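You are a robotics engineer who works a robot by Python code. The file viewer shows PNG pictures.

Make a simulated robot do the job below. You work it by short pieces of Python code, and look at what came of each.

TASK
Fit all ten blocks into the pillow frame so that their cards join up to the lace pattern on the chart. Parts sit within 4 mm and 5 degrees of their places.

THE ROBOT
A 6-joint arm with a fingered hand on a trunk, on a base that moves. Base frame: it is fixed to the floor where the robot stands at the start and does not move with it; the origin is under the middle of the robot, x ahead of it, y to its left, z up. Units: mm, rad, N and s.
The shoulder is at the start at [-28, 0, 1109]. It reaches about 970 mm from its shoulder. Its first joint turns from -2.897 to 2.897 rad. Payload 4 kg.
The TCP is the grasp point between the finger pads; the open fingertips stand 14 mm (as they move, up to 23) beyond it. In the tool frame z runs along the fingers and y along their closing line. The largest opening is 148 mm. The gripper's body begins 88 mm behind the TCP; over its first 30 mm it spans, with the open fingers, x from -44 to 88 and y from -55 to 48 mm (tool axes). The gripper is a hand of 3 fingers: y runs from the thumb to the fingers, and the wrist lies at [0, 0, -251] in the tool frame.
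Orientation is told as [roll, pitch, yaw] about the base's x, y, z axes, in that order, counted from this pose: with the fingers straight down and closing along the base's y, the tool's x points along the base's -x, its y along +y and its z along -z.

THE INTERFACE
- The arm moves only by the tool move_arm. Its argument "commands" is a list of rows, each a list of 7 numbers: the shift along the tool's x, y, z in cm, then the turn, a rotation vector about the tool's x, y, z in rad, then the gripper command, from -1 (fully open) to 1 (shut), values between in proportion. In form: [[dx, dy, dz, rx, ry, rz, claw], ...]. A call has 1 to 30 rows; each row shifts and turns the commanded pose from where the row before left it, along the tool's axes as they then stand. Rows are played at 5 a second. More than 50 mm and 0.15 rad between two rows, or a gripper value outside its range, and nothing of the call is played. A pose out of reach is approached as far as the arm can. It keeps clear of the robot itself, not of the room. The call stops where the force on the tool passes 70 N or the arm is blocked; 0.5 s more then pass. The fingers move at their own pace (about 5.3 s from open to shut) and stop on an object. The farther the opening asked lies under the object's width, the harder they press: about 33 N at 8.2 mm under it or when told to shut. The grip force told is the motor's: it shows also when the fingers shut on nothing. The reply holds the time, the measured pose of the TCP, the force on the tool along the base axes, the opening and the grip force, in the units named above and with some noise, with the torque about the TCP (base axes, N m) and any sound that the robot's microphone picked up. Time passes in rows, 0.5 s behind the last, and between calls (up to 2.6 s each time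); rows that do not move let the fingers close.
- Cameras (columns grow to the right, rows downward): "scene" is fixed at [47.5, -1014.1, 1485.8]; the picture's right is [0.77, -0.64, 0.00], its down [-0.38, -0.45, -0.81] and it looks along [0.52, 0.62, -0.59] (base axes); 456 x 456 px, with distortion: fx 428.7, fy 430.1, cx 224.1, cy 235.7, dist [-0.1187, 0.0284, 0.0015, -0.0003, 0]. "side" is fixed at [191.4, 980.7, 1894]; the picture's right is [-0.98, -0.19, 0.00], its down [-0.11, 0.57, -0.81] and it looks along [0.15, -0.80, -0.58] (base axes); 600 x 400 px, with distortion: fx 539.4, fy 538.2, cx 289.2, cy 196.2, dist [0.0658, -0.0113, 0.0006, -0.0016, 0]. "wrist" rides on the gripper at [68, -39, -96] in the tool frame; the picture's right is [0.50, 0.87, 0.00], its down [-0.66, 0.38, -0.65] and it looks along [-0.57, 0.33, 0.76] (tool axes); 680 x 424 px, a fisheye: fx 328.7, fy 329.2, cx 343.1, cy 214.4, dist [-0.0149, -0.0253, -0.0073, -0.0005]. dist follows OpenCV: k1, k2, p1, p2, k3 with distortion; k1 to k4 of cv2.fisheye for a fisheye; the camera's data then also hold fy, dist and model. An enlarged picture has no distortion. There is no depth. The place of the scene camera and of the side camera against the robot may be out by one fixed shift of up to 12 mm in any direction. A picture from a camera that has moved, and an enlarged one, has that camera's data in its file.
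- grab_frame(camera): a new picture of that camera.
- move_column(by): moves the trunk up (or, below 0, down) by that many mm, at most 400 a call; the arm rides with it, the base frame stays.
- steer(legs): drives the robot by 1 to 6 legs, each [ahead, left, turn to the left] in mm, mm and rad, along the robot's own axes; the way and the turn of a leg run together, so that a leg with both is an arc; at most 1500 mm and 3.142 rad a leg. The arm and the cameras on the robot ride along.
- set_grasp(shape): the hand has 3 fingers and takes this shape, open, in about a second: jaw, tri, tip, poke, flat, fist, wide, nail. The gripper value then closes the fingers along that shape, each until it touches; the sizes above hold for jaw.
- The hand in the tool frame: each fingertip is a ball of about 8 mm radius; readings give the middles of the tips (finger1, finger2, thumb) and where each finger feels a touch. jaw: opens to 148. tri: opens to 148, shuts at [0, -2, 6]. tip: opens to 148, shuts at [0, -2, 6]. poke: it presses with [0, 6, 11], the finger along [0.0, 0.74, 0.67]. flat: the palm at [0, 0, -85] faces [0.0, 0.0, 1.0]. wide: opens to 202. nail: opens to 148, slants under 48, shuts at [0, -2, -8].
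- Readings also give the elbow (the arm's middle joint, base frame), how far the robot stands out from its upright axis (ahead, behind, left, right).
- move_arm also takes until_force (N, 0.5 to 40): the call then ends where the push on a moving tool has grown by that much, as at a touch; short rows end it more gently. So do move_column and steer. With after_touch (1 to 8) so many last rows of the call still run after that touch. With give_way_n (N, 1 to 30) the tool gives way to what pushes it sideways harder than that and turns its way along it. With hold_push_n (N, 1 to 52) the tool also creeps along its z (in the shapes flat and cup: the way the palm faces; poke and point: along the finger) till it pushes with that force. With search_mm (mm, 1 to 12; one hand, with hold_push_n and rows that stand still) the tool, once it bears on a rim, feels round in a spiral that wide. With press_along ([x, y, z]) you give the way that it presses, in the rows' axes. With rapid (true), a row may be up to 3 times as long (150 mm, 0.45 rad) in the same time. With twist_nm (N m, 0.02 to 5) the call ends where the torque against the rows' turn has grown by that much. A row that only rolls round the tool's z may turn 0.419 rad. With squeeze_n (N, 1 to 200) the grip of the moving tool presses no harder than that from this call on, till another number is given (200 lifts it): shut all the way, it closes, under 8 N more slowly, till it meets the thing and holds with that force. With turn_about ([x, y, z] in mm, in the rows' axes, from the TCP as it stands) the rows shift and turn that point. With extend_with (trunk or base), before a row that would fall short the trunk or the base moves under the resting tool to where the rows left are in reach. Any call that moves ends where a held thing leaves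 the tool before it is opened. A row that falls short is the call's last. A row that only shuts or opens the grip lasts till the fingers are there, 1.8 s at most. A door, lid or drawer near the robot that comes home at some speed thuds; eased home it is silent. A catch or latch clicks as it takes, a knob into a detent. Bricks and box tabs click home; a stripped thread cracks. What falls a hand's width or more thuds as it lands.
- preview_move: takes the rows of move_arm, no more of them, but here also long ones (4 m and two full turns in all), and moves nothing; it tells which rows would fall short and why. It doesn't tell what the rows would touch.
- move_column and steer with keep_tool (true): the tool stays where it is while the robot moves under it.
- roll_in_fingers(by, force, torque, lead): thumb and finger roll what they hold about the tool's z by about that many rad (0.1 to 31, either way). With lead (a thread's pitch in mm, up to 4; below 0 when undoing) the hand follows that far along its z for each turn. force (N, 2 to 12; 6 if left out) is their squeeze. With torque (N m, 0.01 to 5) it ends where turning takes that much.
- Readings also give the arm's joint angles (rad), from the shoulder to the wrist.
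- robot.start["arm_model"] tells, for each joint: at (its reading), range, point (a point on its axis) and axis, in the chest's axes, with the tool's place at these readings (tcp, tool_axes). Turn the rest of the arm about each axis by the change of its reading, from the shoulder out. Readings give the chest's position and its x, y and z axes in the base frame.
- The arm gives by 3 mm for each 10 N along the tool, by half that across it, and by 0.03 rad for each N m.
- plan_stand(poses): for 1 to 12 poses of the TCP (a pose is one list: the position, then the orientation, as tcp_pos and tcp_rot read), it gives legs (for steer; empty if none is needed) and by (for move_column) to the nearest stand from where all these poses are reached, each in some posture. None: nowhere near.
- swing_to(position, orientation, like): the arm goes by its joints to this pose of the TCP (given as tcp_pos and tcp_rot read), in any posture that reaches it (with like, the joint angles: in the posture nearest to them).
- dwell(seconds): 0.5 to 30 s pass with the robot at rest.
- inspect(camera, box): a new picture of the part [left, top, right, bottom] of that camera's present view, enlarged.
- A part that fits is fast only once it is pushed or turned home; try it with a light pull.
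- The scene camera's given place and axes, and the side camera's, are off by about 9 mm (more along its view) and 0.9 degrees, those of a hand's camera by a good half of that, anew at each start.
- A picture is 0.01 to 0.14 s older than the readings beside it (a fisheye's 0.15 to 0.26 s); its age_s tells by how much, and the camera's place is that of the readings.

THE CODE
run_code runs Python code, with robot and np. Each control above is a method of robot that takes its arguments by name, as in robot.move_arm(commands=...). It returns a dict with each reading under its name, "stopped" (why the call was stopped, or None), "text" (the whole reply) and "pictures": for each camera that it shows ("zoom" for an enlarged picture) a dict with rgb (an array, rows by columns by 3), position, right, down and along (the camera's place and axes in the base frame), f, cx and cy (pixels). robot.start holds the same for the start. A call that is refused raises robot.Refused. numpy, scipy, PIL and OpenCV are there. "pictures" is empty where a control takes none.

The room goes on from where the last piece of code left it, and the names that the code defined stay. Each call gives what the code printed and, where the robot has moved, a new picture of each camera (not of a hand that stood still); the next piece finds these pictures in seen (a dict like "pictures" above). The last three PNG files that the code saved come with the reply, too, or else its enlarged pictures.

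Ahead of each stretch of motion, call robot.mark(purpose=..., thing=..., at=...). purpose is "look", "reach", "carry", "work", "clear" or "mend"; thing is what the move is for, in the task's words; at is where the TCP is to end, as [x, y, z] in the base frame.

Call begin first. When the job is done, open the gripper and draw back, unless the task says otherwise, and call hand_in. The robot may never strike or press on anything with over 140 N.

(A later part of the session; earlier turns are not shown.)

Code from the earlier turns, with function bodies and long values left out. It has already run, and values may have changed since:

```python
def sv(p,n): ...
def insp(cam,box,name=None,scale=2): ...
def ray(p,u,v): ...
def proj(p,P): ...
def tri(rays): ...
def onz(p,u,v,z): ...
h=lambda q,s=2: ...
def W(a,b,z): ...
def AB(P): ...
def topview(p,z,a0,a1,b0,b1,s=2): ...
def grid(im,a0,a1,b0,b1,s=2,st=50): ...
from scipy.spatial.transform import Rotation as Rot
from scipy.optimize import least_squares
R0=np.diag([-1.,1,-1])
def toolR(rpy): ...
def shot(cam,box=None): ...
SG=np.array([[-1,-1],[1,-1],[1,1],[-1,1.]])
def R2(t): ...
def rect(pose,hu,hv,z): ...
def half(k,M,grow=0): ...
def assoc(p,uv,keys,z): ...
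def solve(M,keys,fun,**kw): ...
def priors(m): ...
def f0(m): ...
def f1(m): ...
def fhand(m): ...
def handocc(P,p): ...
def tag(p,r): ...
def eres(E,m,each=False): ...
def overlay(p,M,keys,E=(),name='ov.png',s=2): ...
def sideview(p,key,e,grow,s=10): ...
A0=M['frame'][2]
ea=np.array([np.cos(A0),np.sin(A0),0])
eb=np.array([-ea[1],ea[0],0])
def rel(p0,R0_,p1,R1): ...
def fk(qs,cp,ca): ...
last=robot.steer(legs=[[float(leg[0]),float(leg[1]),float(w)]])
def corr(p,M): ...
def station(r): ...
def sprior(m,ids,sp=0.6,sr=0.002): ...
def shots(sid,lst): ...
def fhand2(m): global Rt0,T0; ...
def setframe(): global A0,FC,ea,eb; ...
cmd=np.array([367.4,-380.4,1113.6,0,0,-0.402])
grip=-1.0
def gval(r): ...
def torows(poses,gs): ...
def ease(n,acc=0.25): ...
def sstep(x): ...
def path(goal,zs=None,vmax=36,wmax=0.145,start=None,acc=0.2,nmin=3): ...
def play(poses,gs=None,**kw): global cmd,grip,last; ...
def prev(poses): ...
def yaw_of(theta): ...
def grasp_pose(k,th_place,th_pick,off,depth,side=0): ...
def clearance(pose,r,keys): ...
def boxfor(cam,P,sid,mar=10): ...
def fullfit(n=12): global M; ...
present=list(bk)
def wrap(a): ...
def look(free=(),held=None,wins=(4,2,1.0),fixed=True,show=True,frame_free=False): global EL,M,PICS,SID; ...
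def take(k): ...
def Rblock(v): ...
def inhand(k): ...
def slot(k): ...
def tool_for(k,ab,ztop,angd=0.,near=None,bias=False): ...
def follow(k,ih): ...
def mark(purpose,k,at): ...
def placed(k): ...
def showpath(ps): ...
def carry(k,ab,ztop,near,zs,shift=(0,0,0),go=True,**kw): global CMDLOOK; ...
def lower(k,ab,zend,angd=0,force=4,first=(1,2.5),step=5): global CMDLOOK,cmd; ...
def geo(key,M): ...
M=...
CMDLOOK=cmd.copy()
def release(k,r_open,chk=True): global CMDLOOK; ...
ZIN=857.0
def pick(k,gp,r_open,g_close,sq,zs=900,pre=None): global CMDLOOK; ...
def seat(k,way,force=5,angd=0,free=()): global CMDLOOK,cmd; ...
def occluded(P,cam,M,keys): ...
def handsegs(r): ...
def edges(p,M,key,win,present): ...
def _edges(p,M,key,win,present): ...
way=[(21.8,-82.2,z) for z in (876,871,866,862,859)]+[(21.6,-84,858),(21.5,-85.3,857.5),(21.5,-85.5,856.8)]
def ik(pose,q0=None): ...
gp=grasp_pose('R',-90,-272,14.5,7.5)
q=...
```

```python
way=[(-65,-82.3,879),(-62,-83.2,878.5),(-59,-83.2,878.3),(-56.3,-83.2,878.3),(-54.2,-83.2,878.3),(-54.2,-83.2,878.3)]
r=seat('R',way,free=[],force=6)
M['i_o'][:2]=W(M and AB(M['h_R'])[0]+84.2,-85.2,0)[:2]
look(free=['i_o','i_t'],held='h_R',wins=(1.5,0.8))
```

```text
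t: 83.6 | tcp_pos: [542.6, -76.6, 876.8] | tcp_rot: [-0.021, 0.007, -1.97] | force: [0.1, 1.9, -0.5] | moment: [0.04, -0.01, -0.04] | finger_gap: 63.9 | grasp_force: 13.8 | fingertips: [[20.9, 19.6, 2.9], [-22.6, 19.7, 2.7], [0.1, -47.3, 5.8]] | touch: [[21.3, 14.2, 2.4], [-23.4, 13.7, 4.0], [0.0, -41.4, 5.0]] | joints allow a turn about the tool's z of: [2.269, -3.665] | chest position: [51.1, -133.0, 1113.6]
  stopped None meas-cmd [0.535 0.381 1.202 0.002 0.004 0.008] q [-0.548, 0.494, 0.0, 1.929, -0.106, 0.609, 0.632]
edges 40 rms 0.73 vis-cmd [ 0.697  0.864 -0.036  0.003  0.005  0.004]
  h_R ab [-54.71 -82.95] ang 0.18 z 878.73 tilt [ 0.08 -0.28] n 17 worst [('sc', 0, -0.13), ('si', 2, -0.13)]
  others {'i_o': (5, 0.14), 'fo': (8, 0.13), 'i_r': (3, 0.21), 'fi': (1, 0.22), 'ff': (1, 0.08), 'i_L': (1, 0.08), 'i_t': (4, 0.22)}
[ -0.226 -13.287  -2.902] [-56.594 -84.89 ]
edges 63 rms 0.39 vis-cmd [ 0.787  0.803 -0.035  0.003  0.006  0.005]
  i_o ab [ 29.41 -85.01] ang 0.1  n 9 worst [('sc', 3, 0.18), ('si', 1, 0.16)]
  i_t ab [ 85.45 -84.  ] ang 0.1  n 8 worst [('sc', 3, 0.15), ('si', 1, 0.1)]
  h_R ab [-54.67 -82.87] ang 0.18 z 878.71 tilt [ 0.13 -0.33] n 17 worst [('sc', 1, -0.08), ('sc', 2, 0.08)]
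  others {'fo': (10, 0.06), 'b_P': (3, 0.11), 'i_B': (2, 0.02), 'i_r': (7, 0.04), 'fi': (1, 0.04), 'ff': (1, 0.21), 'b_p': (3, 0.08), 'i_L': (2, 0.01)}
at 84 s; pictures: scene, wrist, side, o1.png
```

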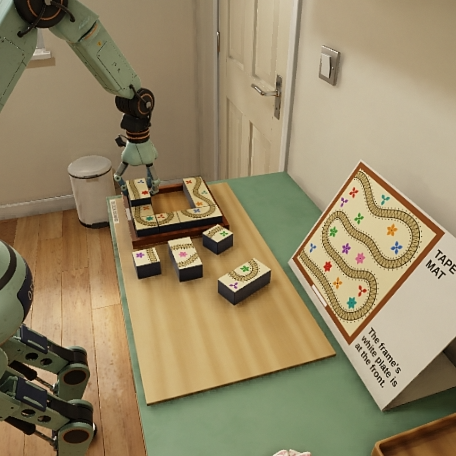

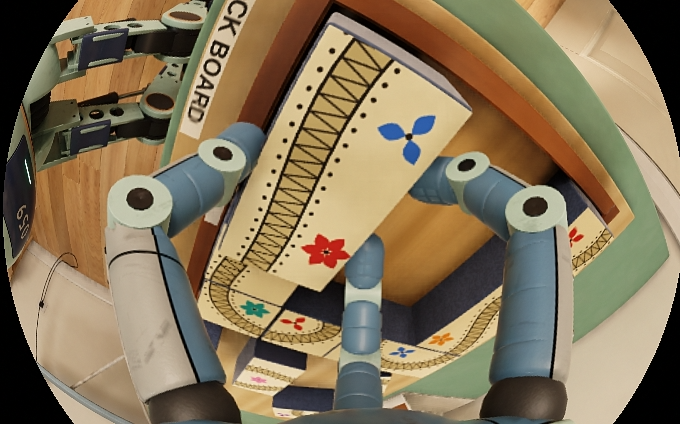

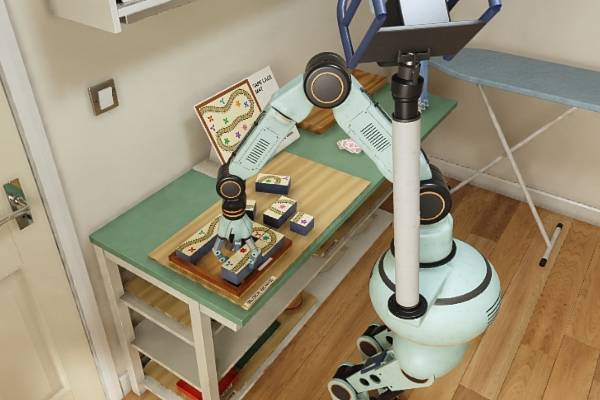

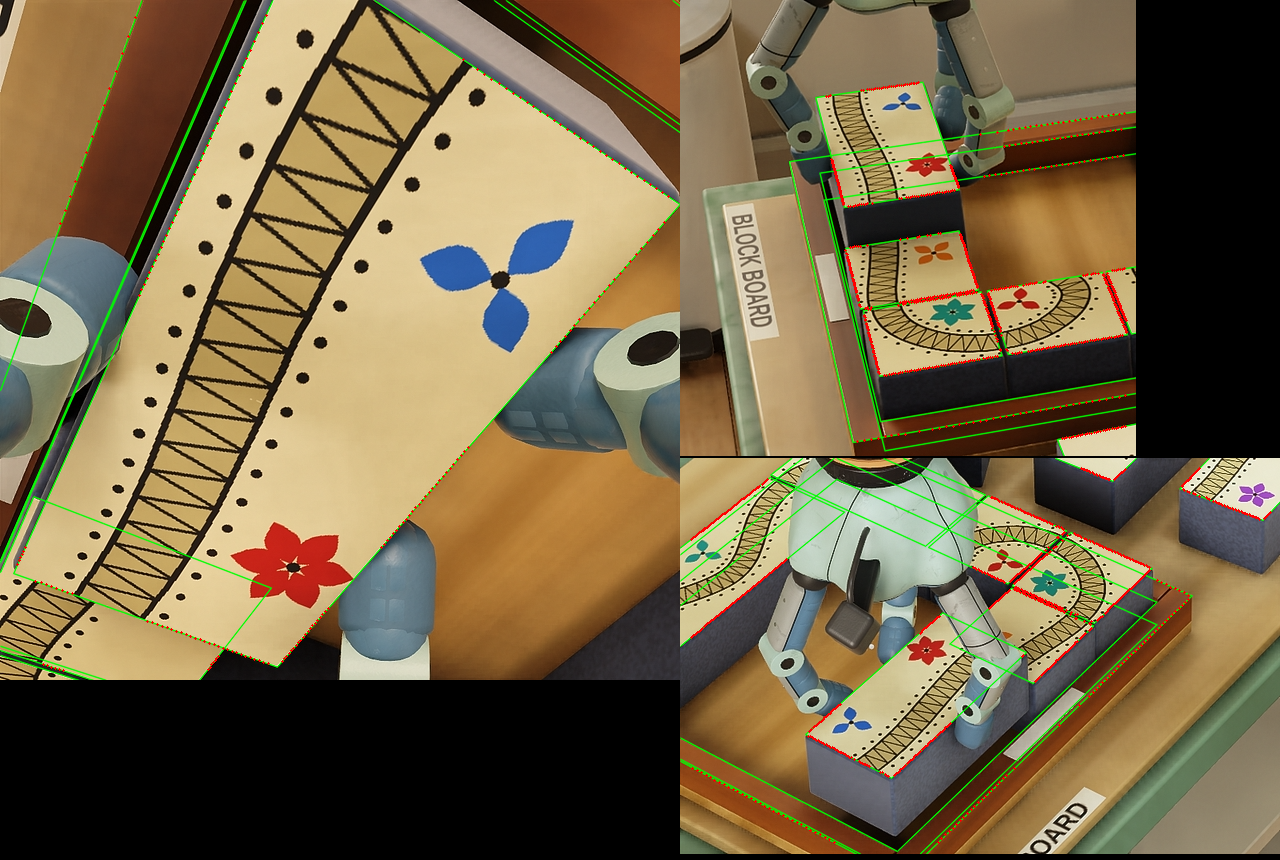

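```python
way=[(-56.1,-83,877.8)]+[(-56.1,-83,z) for z in (875,870.5,866,862,859)]+[(-56.2,-84.5,858),(-56.3,-85.6,857.5),(-56.3,-85.8,856.7)]
r=seat('R',way)
if M['h_R'][3]<858.2: release('R',54)
```

```text
t: 85.8 | tcp_pos: [540.8, -74.5, 854.9] | tcp_rot: [-0.026, -0.001, -1.978] | force: [2.2, -1.6, 0.8] | moment: [-0.06, -0.04, 0.07] | finger_gap: 63.9 | grasp_force: 14.2 | fingertips: [[20.9, 19.6, 2.9], [-22.6, 19.7, 2.7], [-0.4, -45.5, 6.5]] | touch: [[21.6, 13.3, 3.3], [-22.8, 14.9, 4.5], [0.5, -41.2, 5.6]] | joints allow a turn about the tool's z of: [2.269, -3.665] | chest position: [51.2, -133.2, 1113.7]
  stopped None meas-cmd [ 0.828 -0.116  1.372  0.001  0.001  0.003] q [-0.552, 0.541, 0.0, 1.927, -0.115, 0.574, 0.649]
edges 43 rms 0.4 vis-cmd [0.907 0.395 0.735 0.    0.001 0.002]
  h_R ab [-55.96 -85.41] ang 0.07 z 857.55 tilt [-0.42  0.28] n 18 worst [('si', 2, -0.11), ('si', 1, -0.07)]
  others {'i_o': (9, 0.07), 'fo': (7, 0.04), 'i_r': (2, 0.09), 'i_t': (5, 0.02), 'ff': (1, 0.47), 'i_L': (1, 0.01)}
[ -0.293 -13.211  -2.93 ] [-56.594 -84.89 ]
t: 86.9 | tcp_pos: [540.0, -73.3, 854.2] | tcp_rot: [-0.03, -0.001, -1.981] | force: [0.1, -0.8, 0.2] | mean force: [0.96, -0.51, 0.31] | moment: [0.02, 0.0, -0.02] | finger_gap: 92.8 | grasp_force: 0.0 | fingertips: [[48.4, 27.9, 5.0], [-46.8, 28.0, 4.8], [0.3, -55.2, 6.1]] | joints allow a turn about the tool's z of: [2.269, -3.665] | chest position: [51.0, -133.1, 1113.6]
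  stopped None meas-cmd [ 0.028  1.084  0.672 -0.003  0.001 -0.   ] q [-0.552, 0.541, 0.0, 1.927, -0.112, 0.576, 0.649]
edges 42 rms 0.44 vis-cmd [-0.091  1.029 -0.173 -0.003  0.004  0.   ]
  h_R ab [-55.91 -85.44] ang 0.03 z 856.96 tilt [-0.01 -0.02] n 16 worst [('si', 3, -0.11), ('si', 2, -0.1)]
  others {'i_o': (10, 0.06), 'fo': (7, 0.02), 'i_r': (2, 0.07), 'i_t': (5, 0.02), 'ff': (1, 0.43), 'i_L': (1, 0.08)}
at 87 s; pictures: scene, wrist, side, o1.png
```

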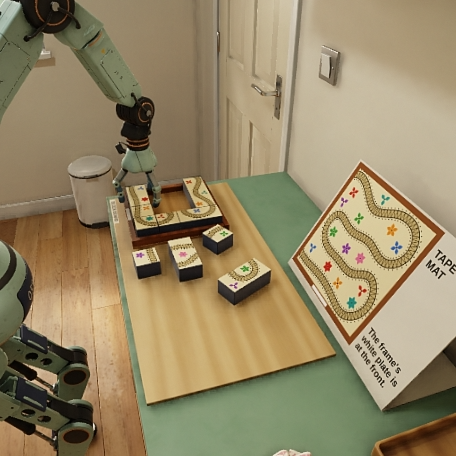

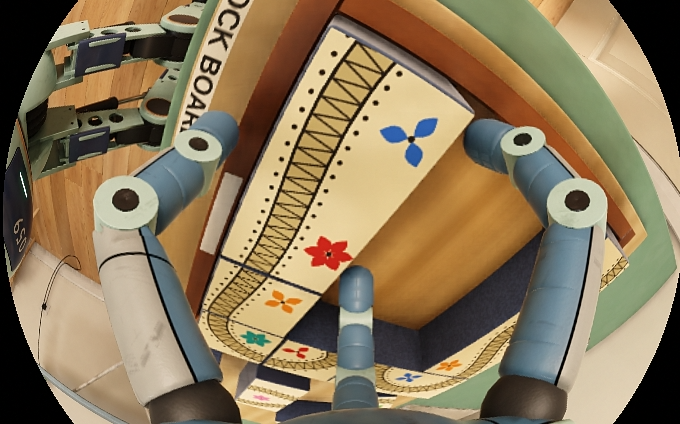

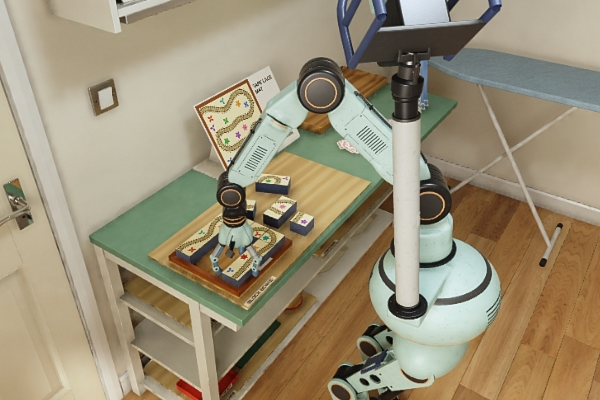

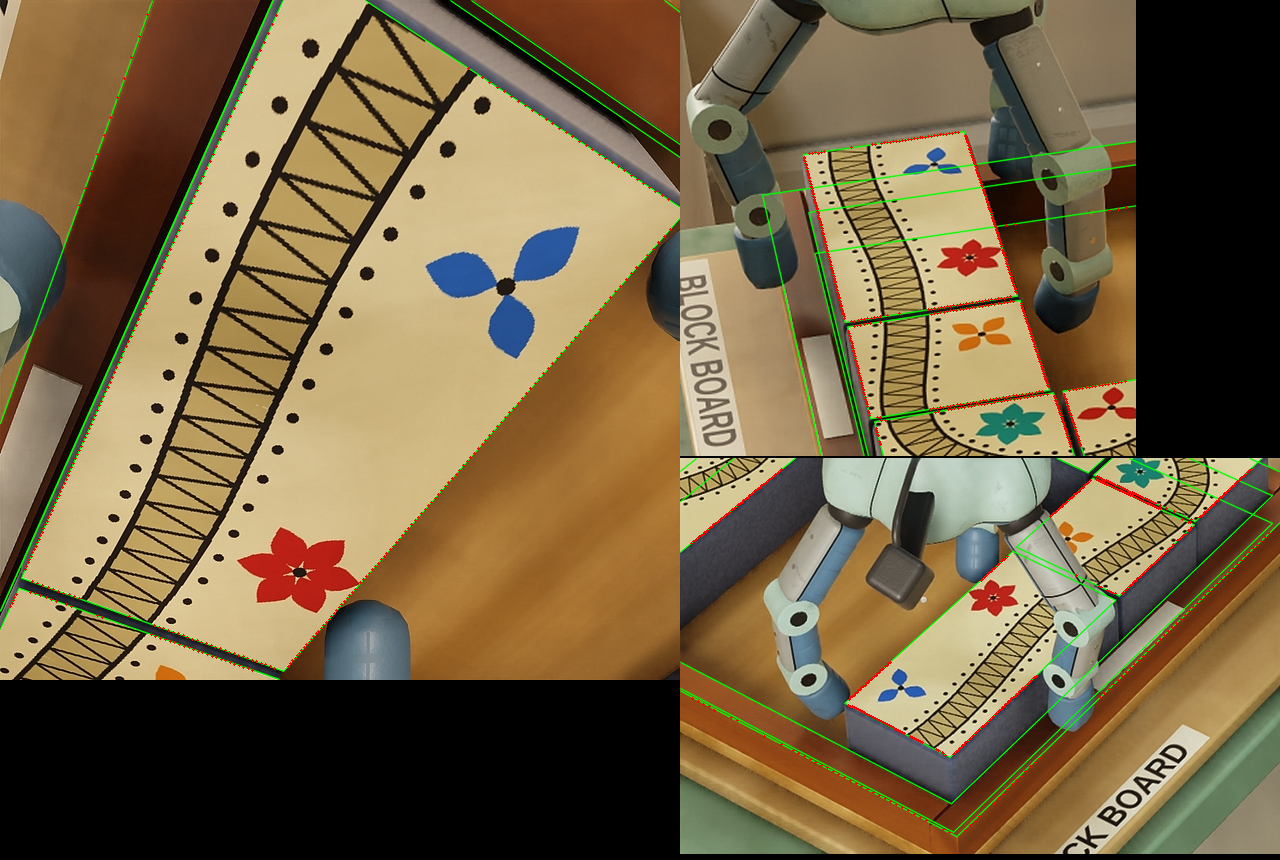

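```python
gp=grasp_pose('G',0,-156,13.5,7.5);print(gp,clearance(gp,56,present))
pick('G',gp,56,1.0,12)
```

```text
[ 540.019 -517.555  847.627    0.       0.      -3.123] [[(5.8, 'b_G'), (153.5, 'b_P')], [(5.8, 'b_G'), (121.1, 'b_P')], [(6.8, 'b_G'), (58.2, 'b_P')]]
17 rows: every row is in reach
t: 90.6 | tcp_pos: [539.8, -517.4, 847.7] | tcp_rot: [0.003, -0.002, -3.117] | force: [-1.4, -0.1, 0.2] | moment: [-0.01, -0.01, 0.01] | finger_gap: 96.0 | grasp_force: 0.2 | fingertips: [[49.6, 27.6, 5.8], [-48.9, 27.7, 5.8], [-0.3, -55.8, 5.2]] | joints allow a turn about the tool's z of: [2.094, -3.84] | chest position: [51.0, -133.2, 1113.6]
  stopped None meas-cmd [-0.219  0.155  0.073  0.003 -0.002  0.006] q [0.276, 0.761, 0.0, 1.435, 0.051, 0.805, 0.836]
edges 23 rms 0.56 vis-cmd [ 1.278  1.081  2.188  0.003 -0.001  0.005]
  b_G ab [340.22  94.63] ang -155.93  n 18 worst [('si', 3, -0.14), ('si', 0, -0.12)]
  others {'b_P': (3, 0.0), 'b_g': (2, 0.08)}
[[(4.5, 'b_G'), (153.3, 'b_P')], [(5.0, 'b_G'), (120.3, 'b_P')], [(7.8, 'b_G'), (58.3, 'b_P')]]
t: 92.7 | tcp_pos: [540.1, -517.3, 848.2] | tcp_rot: [0.003, -0.002, -3.115] | force: [0.0, -0.4, 0.2] | mean force: [0.08, -0.01, 0.31] | moment: [0.0, 0.05, 0.0] | finger_gap: 66.1 | grasp_force: 12.3 | fingertips: [[26.4, 20.2, 3.9], [-27.0, 20.2, 3.9], [-0.4, -46.2, 6.1]] | touch: [[26.2, 15.0, 3.9], [-26.7, 14.5, 4.2], [0.0, -41.1, 6.4]] | joints allow a turn about the tool's z of: [2.094, -3.84] | chest position: [51.0, -133.1, 1113.6]
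  stopped None meas-cmd [ 0.081  0.255  0.573  0.003 -0.002  0.008] q [0.276, 0.761, 0.0, 1.435, 0.049, 0.805, 0.836]
edges 23 rms 0.43 vis-cmd [ 1.499  1.158  0.199  0.002 -0.     0.005]
  h_G ab [339.95  94.63] ang -155.33 z 849.34 tilt [-0.56 -0.03] n 18 worst [('si', 0, -0.12), ('sc', 0, 0.08)]
  others {'b_P': (3, 0.01), 'b_g': (2, 0.08)}
(array([ -1.35 , -12.601,  -1.544]), array([[-0.005, -1.   , -0.001],
       [-1.   ,  0.005, -0.007],
       [ 0.007,  0.   , -1.   ]]))
at 93 s; pictures: scene, wrist, side, o1.png
```

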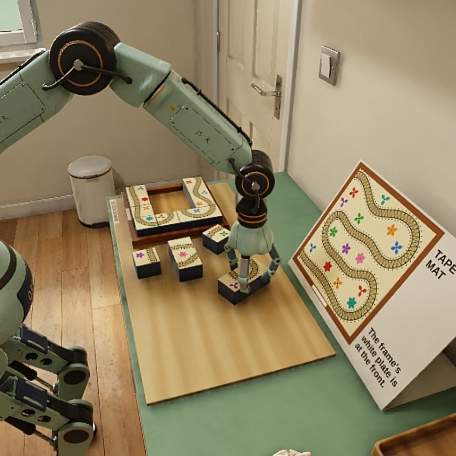

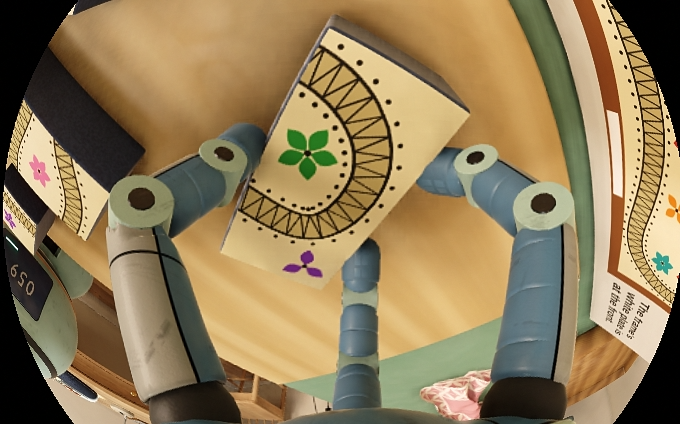

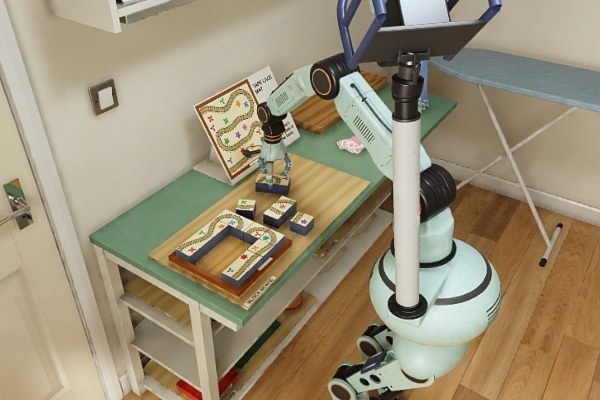

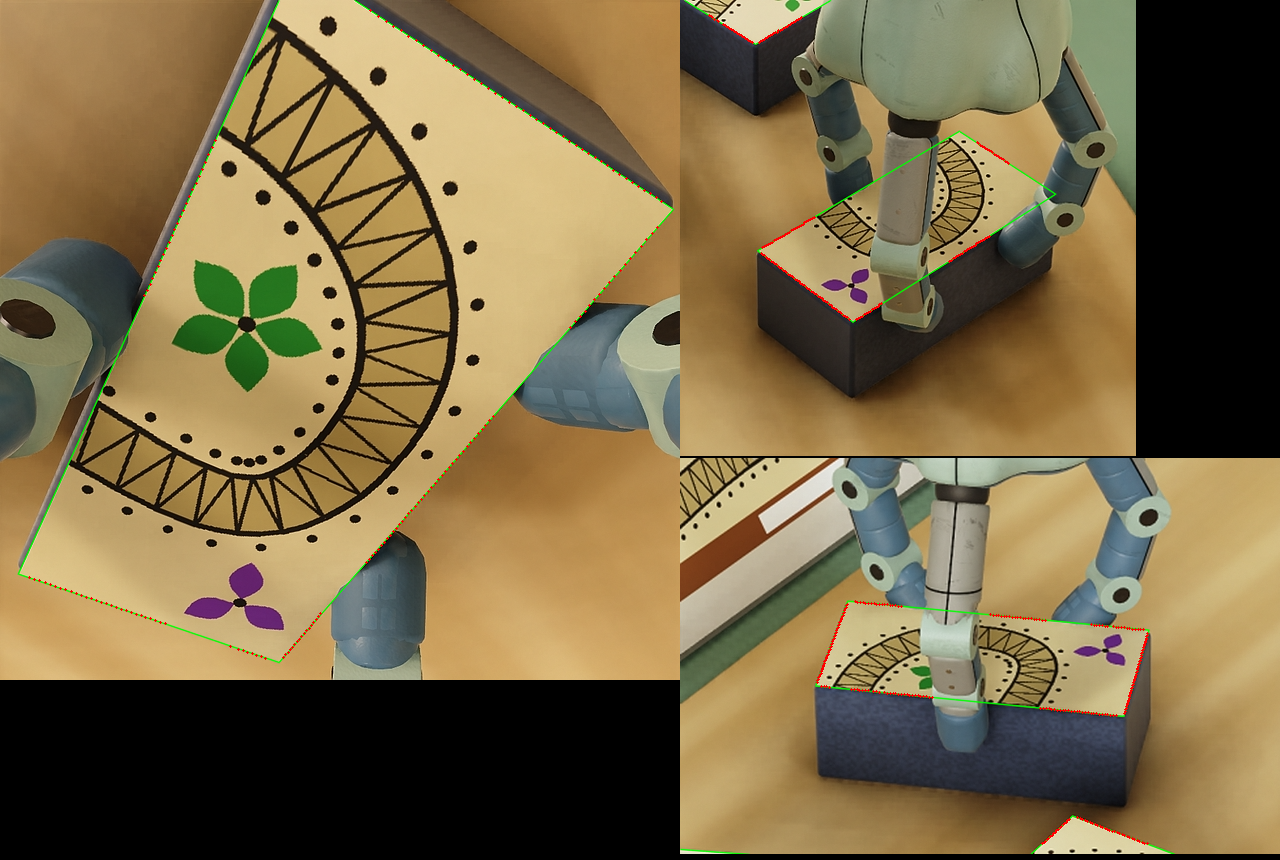

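```python
OV=0.93
def refloc(k,sg): hu,hv=half(k,M,OV);return np.array([sg[0]*hu,sg[1]*hv,-40.])
def tool_ref(k,sg,w,near=None,bias=False):
    """w = a,b,z of the bottom reference point, tilt about a, tilt about b (deg)"""
    pb,Rb=inhand(k);Rw=Rot.from_rotvec(np.radians(w[3])*ea+np.radians(w[4])*eb).as_matrix()@Rot.from_rotvec([0,0,A0+(np.radians(w[5]) if len(w)>5 else 0)]).as_matrix();Rt=Rw@Rb.T
    e=Rot.from_matrix(Rt@R0).as_euler('xyz');ref=cmd[5] if near is None else yaw_of(near);e[2]=ref+wrap(e[2]-ref)
    out=np.r_[W(*w[:3])-Rw@refloc(k,sg)-Rt@pb,e]
    if bias:
        d=M['s_%d'%SID]-CMDLOOK;d[5]=wrap(d[5]);out=out-d
    return out
def bottoms(k):
    v=M['h_'+k];Rw=Rblock(v)
    for nm,sg in zip(['SW','SE','NE','NW'],SG):
        P=v[[0,1,3]]+Rw@refloc(k,sg);print(nm,np.r_[AB(P),P[2]].round(1),end=' ')
    print('tilt a,b',np.degrees([v[4:]@ea[:2],v[4:]@eb[:2]]).round(2))
    s=M['s_%d'%SID];print('tips',[np.r_[AB(P),P[2]].round(1).tolist() for P in s[:3]+np.array(last['fingertips'])@toolR(s[3:]).T])
def carry2(k,sg,w,near,zs,shift=(0,0,0),free=(),**kw):
    global CMDLOOK
    ih=inhand(k);hv=tool_ref(k,sg,w,near=near);hv[:3]-=toolR(hv[3:])@np.array(shift)+[0.5,0.7,0]
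    ps=path(hv,zs=zs,**kw);ps=np.vstack([ps,ps[-1:]]);prev(ps)
    mark('carry',k,tool_for(k,slot(k),ZIN,near=near))
    r=play(ps,grip)
    follow(k,(ih[0]+shift,ih[1]));look(free=free,held='h_'+k);CMDLOOK=cmd.copy();print(inhand(k)[0]);bottoms(k)
def seat2(k,sg,way,force=5,free=(),still=0):
    global CMDLOOK,cmd
    import re
    ih=inhand(k);ps=[tool_ref(k,sg,w,bias=True) for w in way];ps+=ps[-1:]*still;c0=cmd.copy()
    r=play(ps,grip,until_force=force)
    if r['stopped']:
        mm=re.search(r'row (\d+)',r['stopped'])
        if mm:
            i=min(int(mm.group(1))-1,len(ps)-1);a=ps[i-1] if i>0 else c0;b=ps[i];d=(b-a)[:3]
            t=np.clip((np.array(r['tcp_pos'])-a[:3])@d/(d@d+1e-9),-1.5,1);cmd=a+(b-a)*t;print('cmd reset, t',t)
    follow(k,ih);look(free=free,held='h_'+k);CMDLOOK=cmd.copy();print(inhand(k)[0]);bottoms(k)
    return r
carry2('G',(0,1),(-82,52.5,864,-3.5,0),0,928,shift=(0,-1,0),vmax=44,wmax=0.148,acc=0.16)
```

```text
26 rows: every row is in reach
t: 98.1 | tcp_pos: [619.3, -65.2, 907.8] | tcp_rot: [-0.009, 0.06, -0.405] | force: [-0.9, -0.1, -0.8] | moment: [-0.01, 0.0, -0.01] | finger_gap: 68.1 | grasp_force: 12.1 | fingertips: [[26.7, 18.1, 3.7], [-27.7, 18.2, 3.6], [0.3, -47.5, 5.6]] | touch: [[27.0, 13.1, 3.8], [-27.2, 12.6, 4.0], [0.1, -42.8, 4.8]] | joints allow a turn about the tool's z of: [3.84, -1.92] | chest position: [51.0, -133.1, 1113.6]
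  stopped None meas-cmd [-0.613  0.385  2.002 -0.001 -0.001  0.002] q [-0.55, 0.611, 0.0, 1.569, -0.066, 0.894, -0.977]
edges 51 rms 0.88 vis-cmd [-0.228  1.161  1.919  0.    -0.002  0.002]
  h_G ab [-81.05  -2.1 ] ang 0.12 z 908.15 tilt [2.37 3.16] n 16 worst [('sc', 3, -1.15), ('si', 1, 0.26)]
  others {'i_R': (12, 0.04), 'fo': (4, 0.16), 'i_B': (4, 0.09), 'i_L': (8, 0.04), 'i_r': (3, 0.01), 'i_o': (3, 0.06), 'ff': (1, 0.4)}
[ -1.394 -14.69   -0.406]
SW [-109.5  -61.   872.5] SE [-53.6 -60.9 871.5] NE [-53.9  51.4 864. ] NW [-109.9   51.3  864.9] tilt a,b [-3.84  0.95]
tips [[-113.9, -30.3, 905.4], [-113.8, 24.0, 902.4], [-48.2, -4.2, 902.5]]
at 98 s; pictures: scene, wrist, side, o1.png
```

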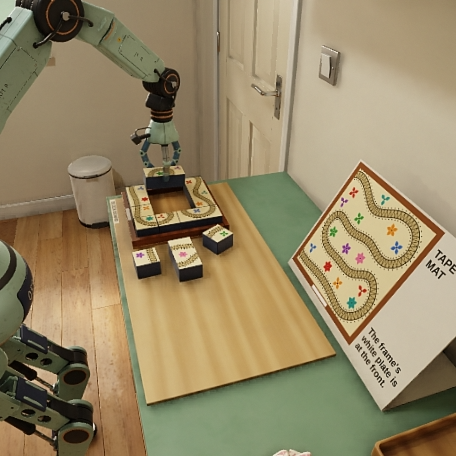

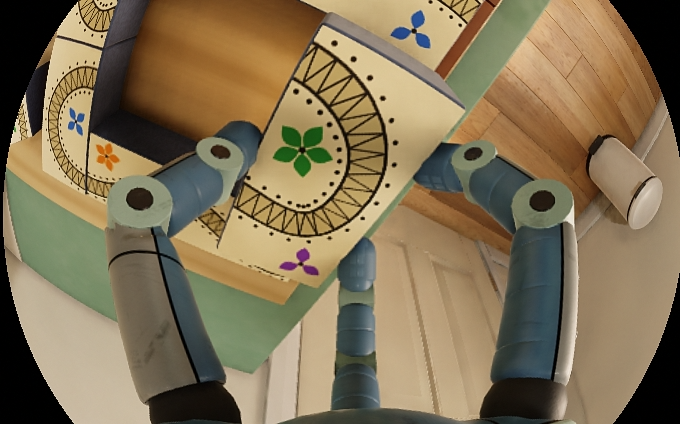

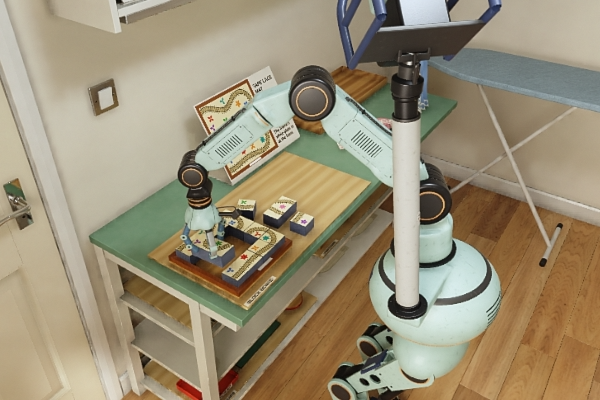

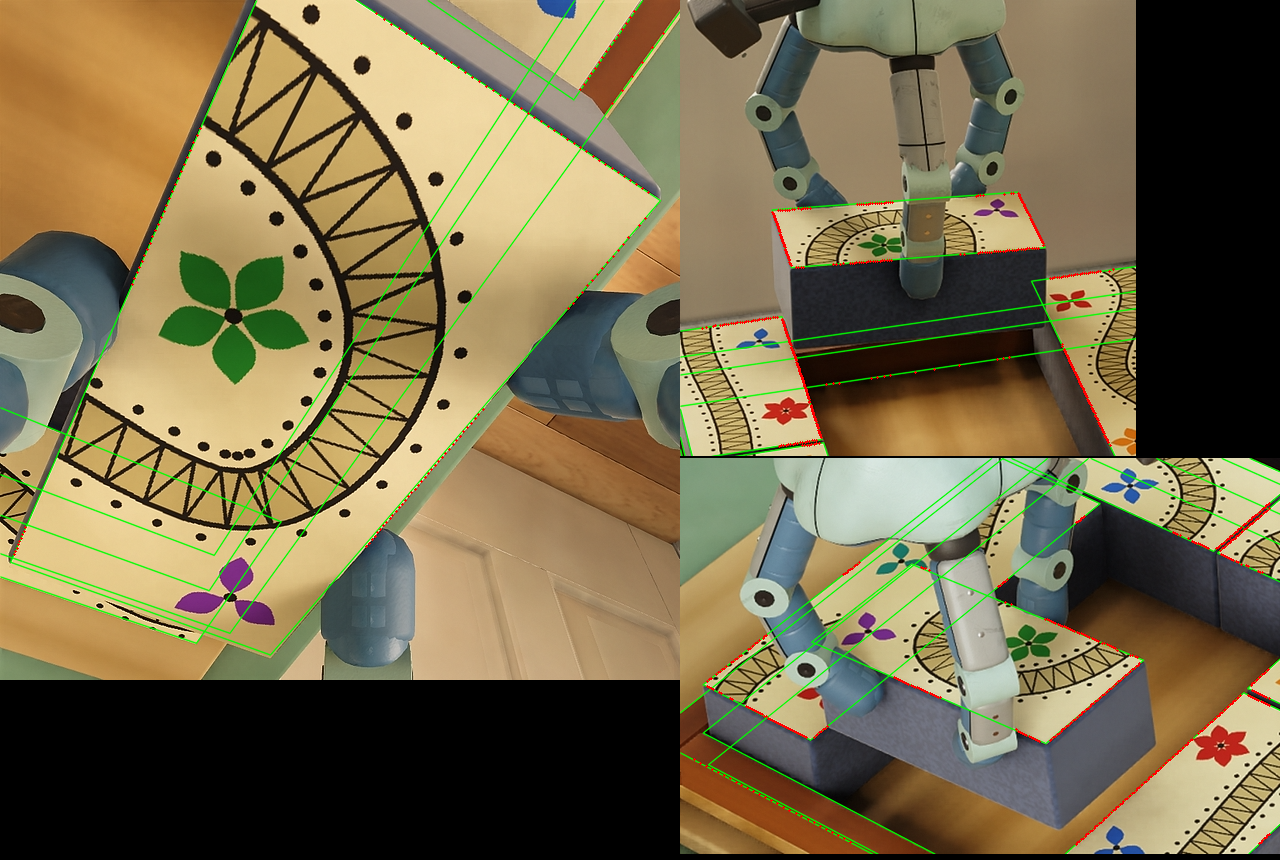

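```python
way=[(-82,52.5,860,-3.8,0),(-82,53,856,-3.8,0),(-82,54.5,854.3,-3.8,0),(-82,56.3,854.2,-3.8,0),(-82,57.3,854.2,-3.8,0)]
r=seat2('G',(0,1),way,free=['i_L'],still=1)
```

```text
t: 99.5 | tcp_pos: [625.1, -65.4, 896.3] | tcp_rot: [-0.023, 0.065, -0.407] | force: [-0.3, 0.5, -1.5] | moment: [0.01, 0.02, -0.04] | finger_gap: 68.1 | grasp_force: 11.8 | fingertips: [[26.7, 18.1, 3.7], [-27.7, 18.2, 3.6], [0.3, -47.5, 5.6]] | touch: [[27.2, 13.3, 3.8], [-28.1, 13.1, 4.4], [-1.0, -43.1, 5.7]] | joints allow a turn about the tool's z of: [3.84, -1.92] | chest position: [51.0, -133.1, 1113.6]
  stopped None meas-cmd [-0.616  1.619  1.056  0.001  0.005  0.002] q [-0.55, 0.648, 0.0, 1.538, -0.08, 0.901, -0.967]
edges 78 rms 0.68 vis-cmd [-1.065  0.576 -0.08   0.001  0.006  0.002]
  i_L ab [-27.77  84.58] ang -0.16  n 10 worst [('sc', 3, 0.37), ('si', 3, -0.28)]
  h_G ab [-81.15   3.19] ang 0.11 z 896.66 tilt [1.2  3.97] n 18 worst [('sc', 3, 0.89), ('sc', 1, -0.67)]
  others {'i_R': (13, 0.04), 'i_B': (9, 0.13), 'fo': (5, 0.08), 'b_g': (6, 0.08), 'i_r': (6, 0.15), 'i_t': (4, 0.17), 'i_o': (6, 0.07), 'ff': (1, 0.13)}
[ -1.293 -14.69   -1.25 ]
SW [-108.7  -55.9  860.6] SE [-52.8 -55.8 861. ] NE [-52.9  56.5 852.9] NW [-108.9   56.4  852.5] tilt a,b [-4.13 -0.44]
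tips [[-114.0, -24.9, 892.8], [-113.8, 29.4, 889.3], [-48.2, 1.0, 890.7]]
at 100 s; pictures: scene, wrist, side, o1.png
```

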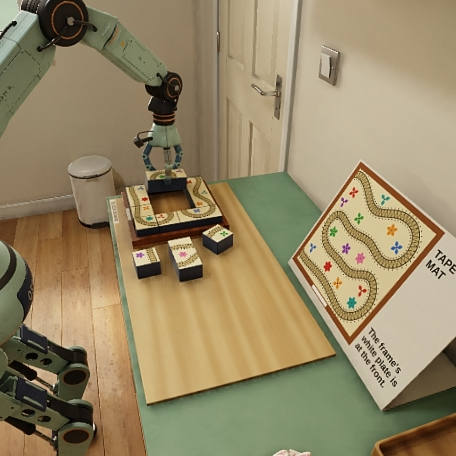

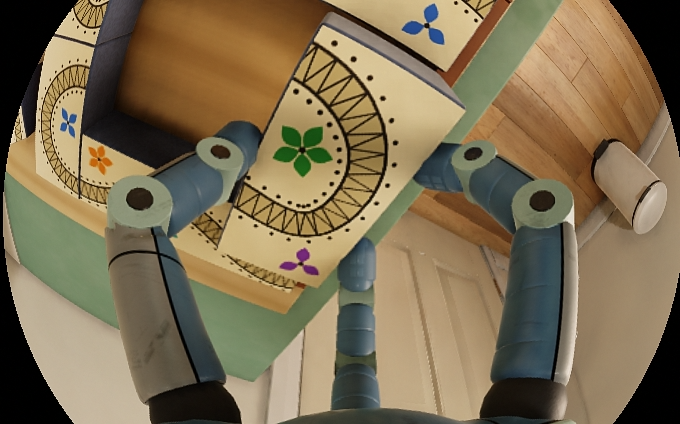

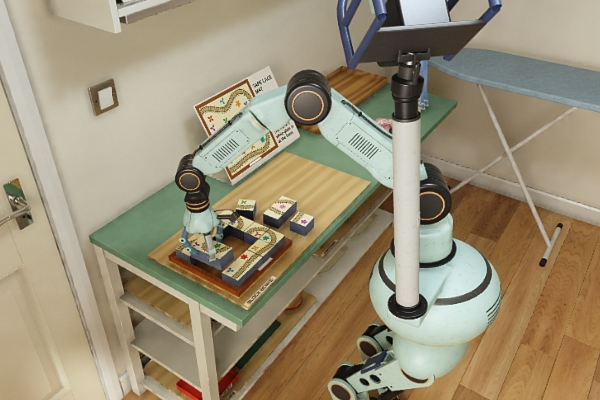

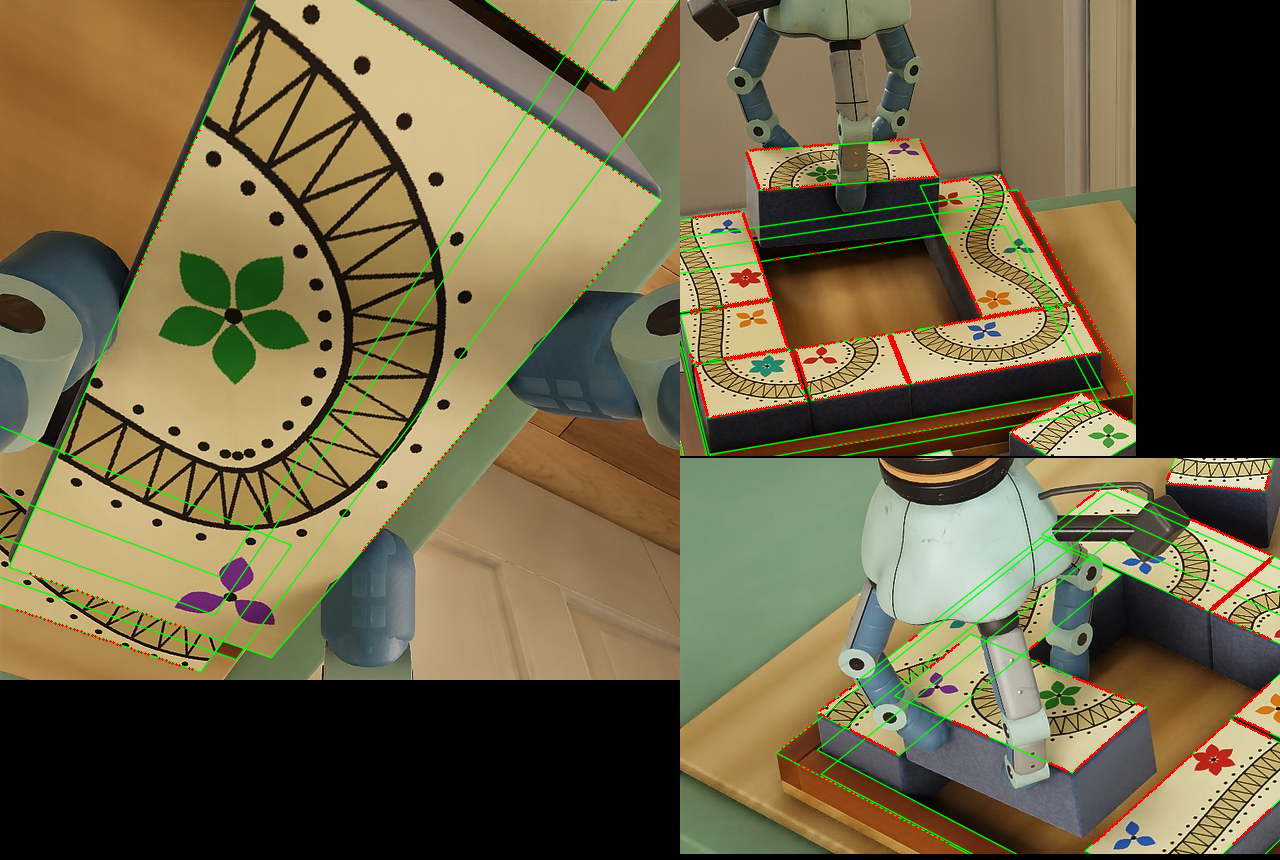

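```python
way=[(-81.5,56.8,852.5,-3,0),(-82,56.8,852.3,-1.8,0),(-82,56.7,851.5,-0.6,0),(-82,56.5,849,0,0),(-82,56.3,845,0,0)]
r=seat2('G',(0,1),way,free=['i_L'],still=1)
```

```text
t: 101.2 | tcp_pos: [623.1, -63.5, 885.2] | tcp_rot: [-0.021, -0.009, -0.407] | force: [0.4, 0.4, -0.5] | moment: [-0.01, 0.0, 0.0] | finger_gap: 68.1 | grasp_force: 11.7 | fingertips: [[26.7, 18.1, 3.7], [-27.7, 18.2, 3.6], [0.3, -47.5, 5.6]] | touch: [[26.8, 13.4, 3.6], [-27.9, 13.1, 3.5], [-0.6, -43.2, 5.9]] | joints allow a turn about the tool's z of: [3.84, -2.094] | chest position: [51.1, -133.0, 1113.6]
  stopped None meas-cmd [-0.146  1.535  1.596 -0.005  0.003  0.004] q [-0.567, 0.628, 0.0, 1.618, -0.143, 0.78, -0.901]
edges 76 rms 0.59 vis-cmd [-0.19  -0.191  0.514 -0.005  0.004  0.003]
  i_L ab [-27.8  85.5] ang -0.05  n 9 worst [('sc', 1, -0.29), ('si', 3, -0.29)]
  h_G ab [-81.54   1.14] ang 0.04 z 885.66 tilt [-0.31 -0.13] n 18 worst [('sc', 3, 0.61), ('sc', 1, -0.44)]
  others {'i_R': (12, 0.05), 'i_B': (8, 0.11), 'fo': (5, 0.04), 'b_g': (7, 0.05), 'i_r': (7, 0.11), 'i_t': (4, 0.15), 'i_o': (6, 0.08)}
[ -1.302 -14.798  -1.215]
SW [-109.3  -55.   845.3] SE [-53.3 -55.  845.5] NE [-53.4  57.6 846. ] NW [-109.4   57.6  845.8] tilt a,b [ 0.24 -0.23]
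tips [[-114.5, -26.6, 879.8], [-114.2, 27.8, 880.4], [-48.7, -0.6, 879.5]]
at 101 s; pictures: scene, wrist, side, o1.png
```

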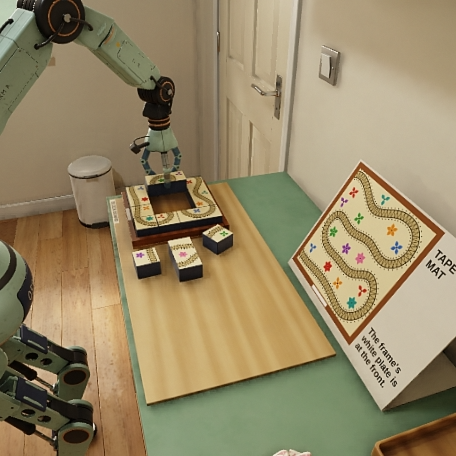

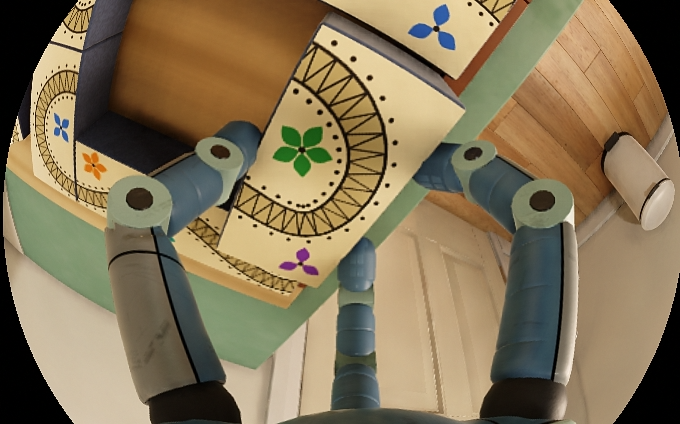

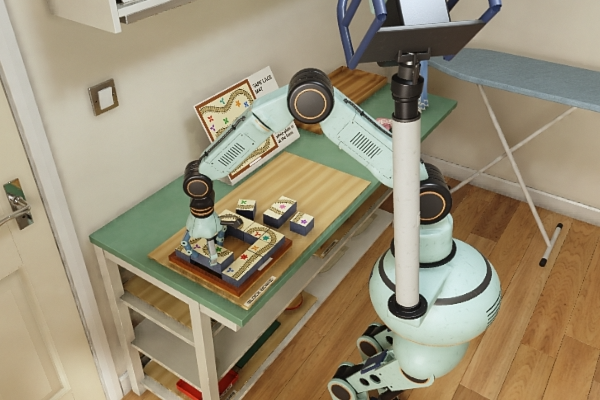

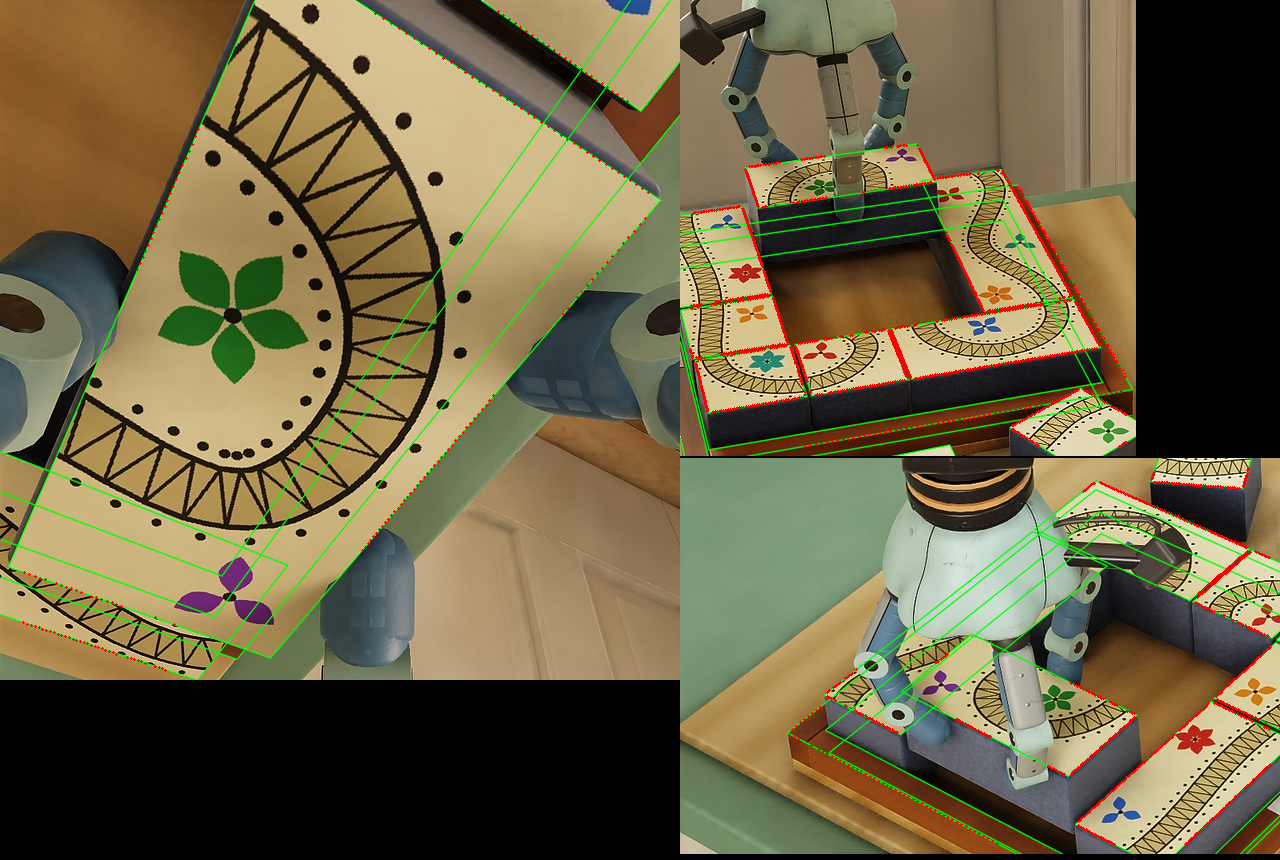

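```python
way=[(-82,0,884.5)]+[(-82.3,-0.1,z) for z in (880,875,870.5,866,862,859)]+[(-84,-0.1,858),(-85.4,-0.1,857.5),(-85.8,-0.1,856.7)]
r=seat('G',way)
if M['h_G'][3]<858.2: release('G',54)
```

```text
t: 103.7 | tcp_pos: [623.0, -60.8, 856.8] | tcp_rot: [-0.014, -0.009, -0.405] | force: [0.5, 0.2, 1.2] | moment: [-0.01, 0.06, 0.0] | finger_gap: 68.1 | grasp_force: 11.9 | fingertips: [[26.7, 18.1, 3.7], [-27.7, 18.2, 3.6], [0.3, -47.5, 5.6]] | touch: [[26.6, 12.7, 4.1], [-28.0, 12.9, 3.6], [-0.7, -44.2, 5.5]] | joints allow a turn about the tool's z of: [3.84, -2.094] | chest position: [50.9, -133.2, 1113.6]
  stopped None meas-cmd [-0.781 -0.176  2.087 -0.002 -0.001  0.007] q [-0.569, 0.679, 0.0, 1.62, -0.147, 0.723, -0.892]
edges 54 rms 0.77 vis-cmd [-0.113 -0.049  0.641 -0.002  0.     0.005]
  h_G ab [-85.56  -0.05] ang 0.12 z 857.09 tilt [0.12 0.01] n 18 worst [('sc', 1, -0.21), ('sc', 3, 0.16)]
  others {'i_L': (6, 0.07), 'i_R': (12, 0.07), 'fo': (4, 0.08), 'i_B': (2, 0.19), 'i_r': (4, 0.18), 'i_t': (2, 0.2), 'i_o': (6, 0.09)}
[ -1.322 -15.202  -1.511] [-84.89   0.  ]
t: 104.9 | tcp_pos: [623.0, -60.8, 856.6] | tcp_rot: [-0.011, -0.013, -0.406] | force: [0.7, -0.5, -1.2] | mean force: [-0.18, -0.07, 0.44] | moment: [0.01, -0.03, 0.04] | finger_gap: 92.7 | grasp_force: 0.1 | fingertips: [[46.8, 27.5, 5.7], [-47.4, 27.0, 6.0], [0.3, -55.2, 5.8]] | joints allow a turn about the tool's z of: [3.84, -2.094] | chest position: [51.0, -133.1, 1113.6]
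  stopped None meas-cmd [-0.781 -0.176  1.887  0.001 -0.005  0.006] q [-0.569, 0.679, 0.0, 1.621, -0.145, 0.719, -0.894]
edges 55 rms 0.79 vis-cmd [-0.231 -0.144  0.6   -0.    -0.001  0.004]
  h_G ab [-85.18  -0.04] ang 0.05 z 857.12 tilt [0.08 0.04] n 18 worst [('sc', 1, -0.16), ('sc', 3, 0.12)]
  others {'i_L': (7, 0.11), 'i_R': (12, 0.07), 'fo': (4, 0.07), 'i_B': (2, 0.19), 'i_r': (4, 0.18), 'i_t': (2, 0.2), 'i_o': (6, 0.09)}
at 105 s; pictures: scene, wrist, side, o1.png
```

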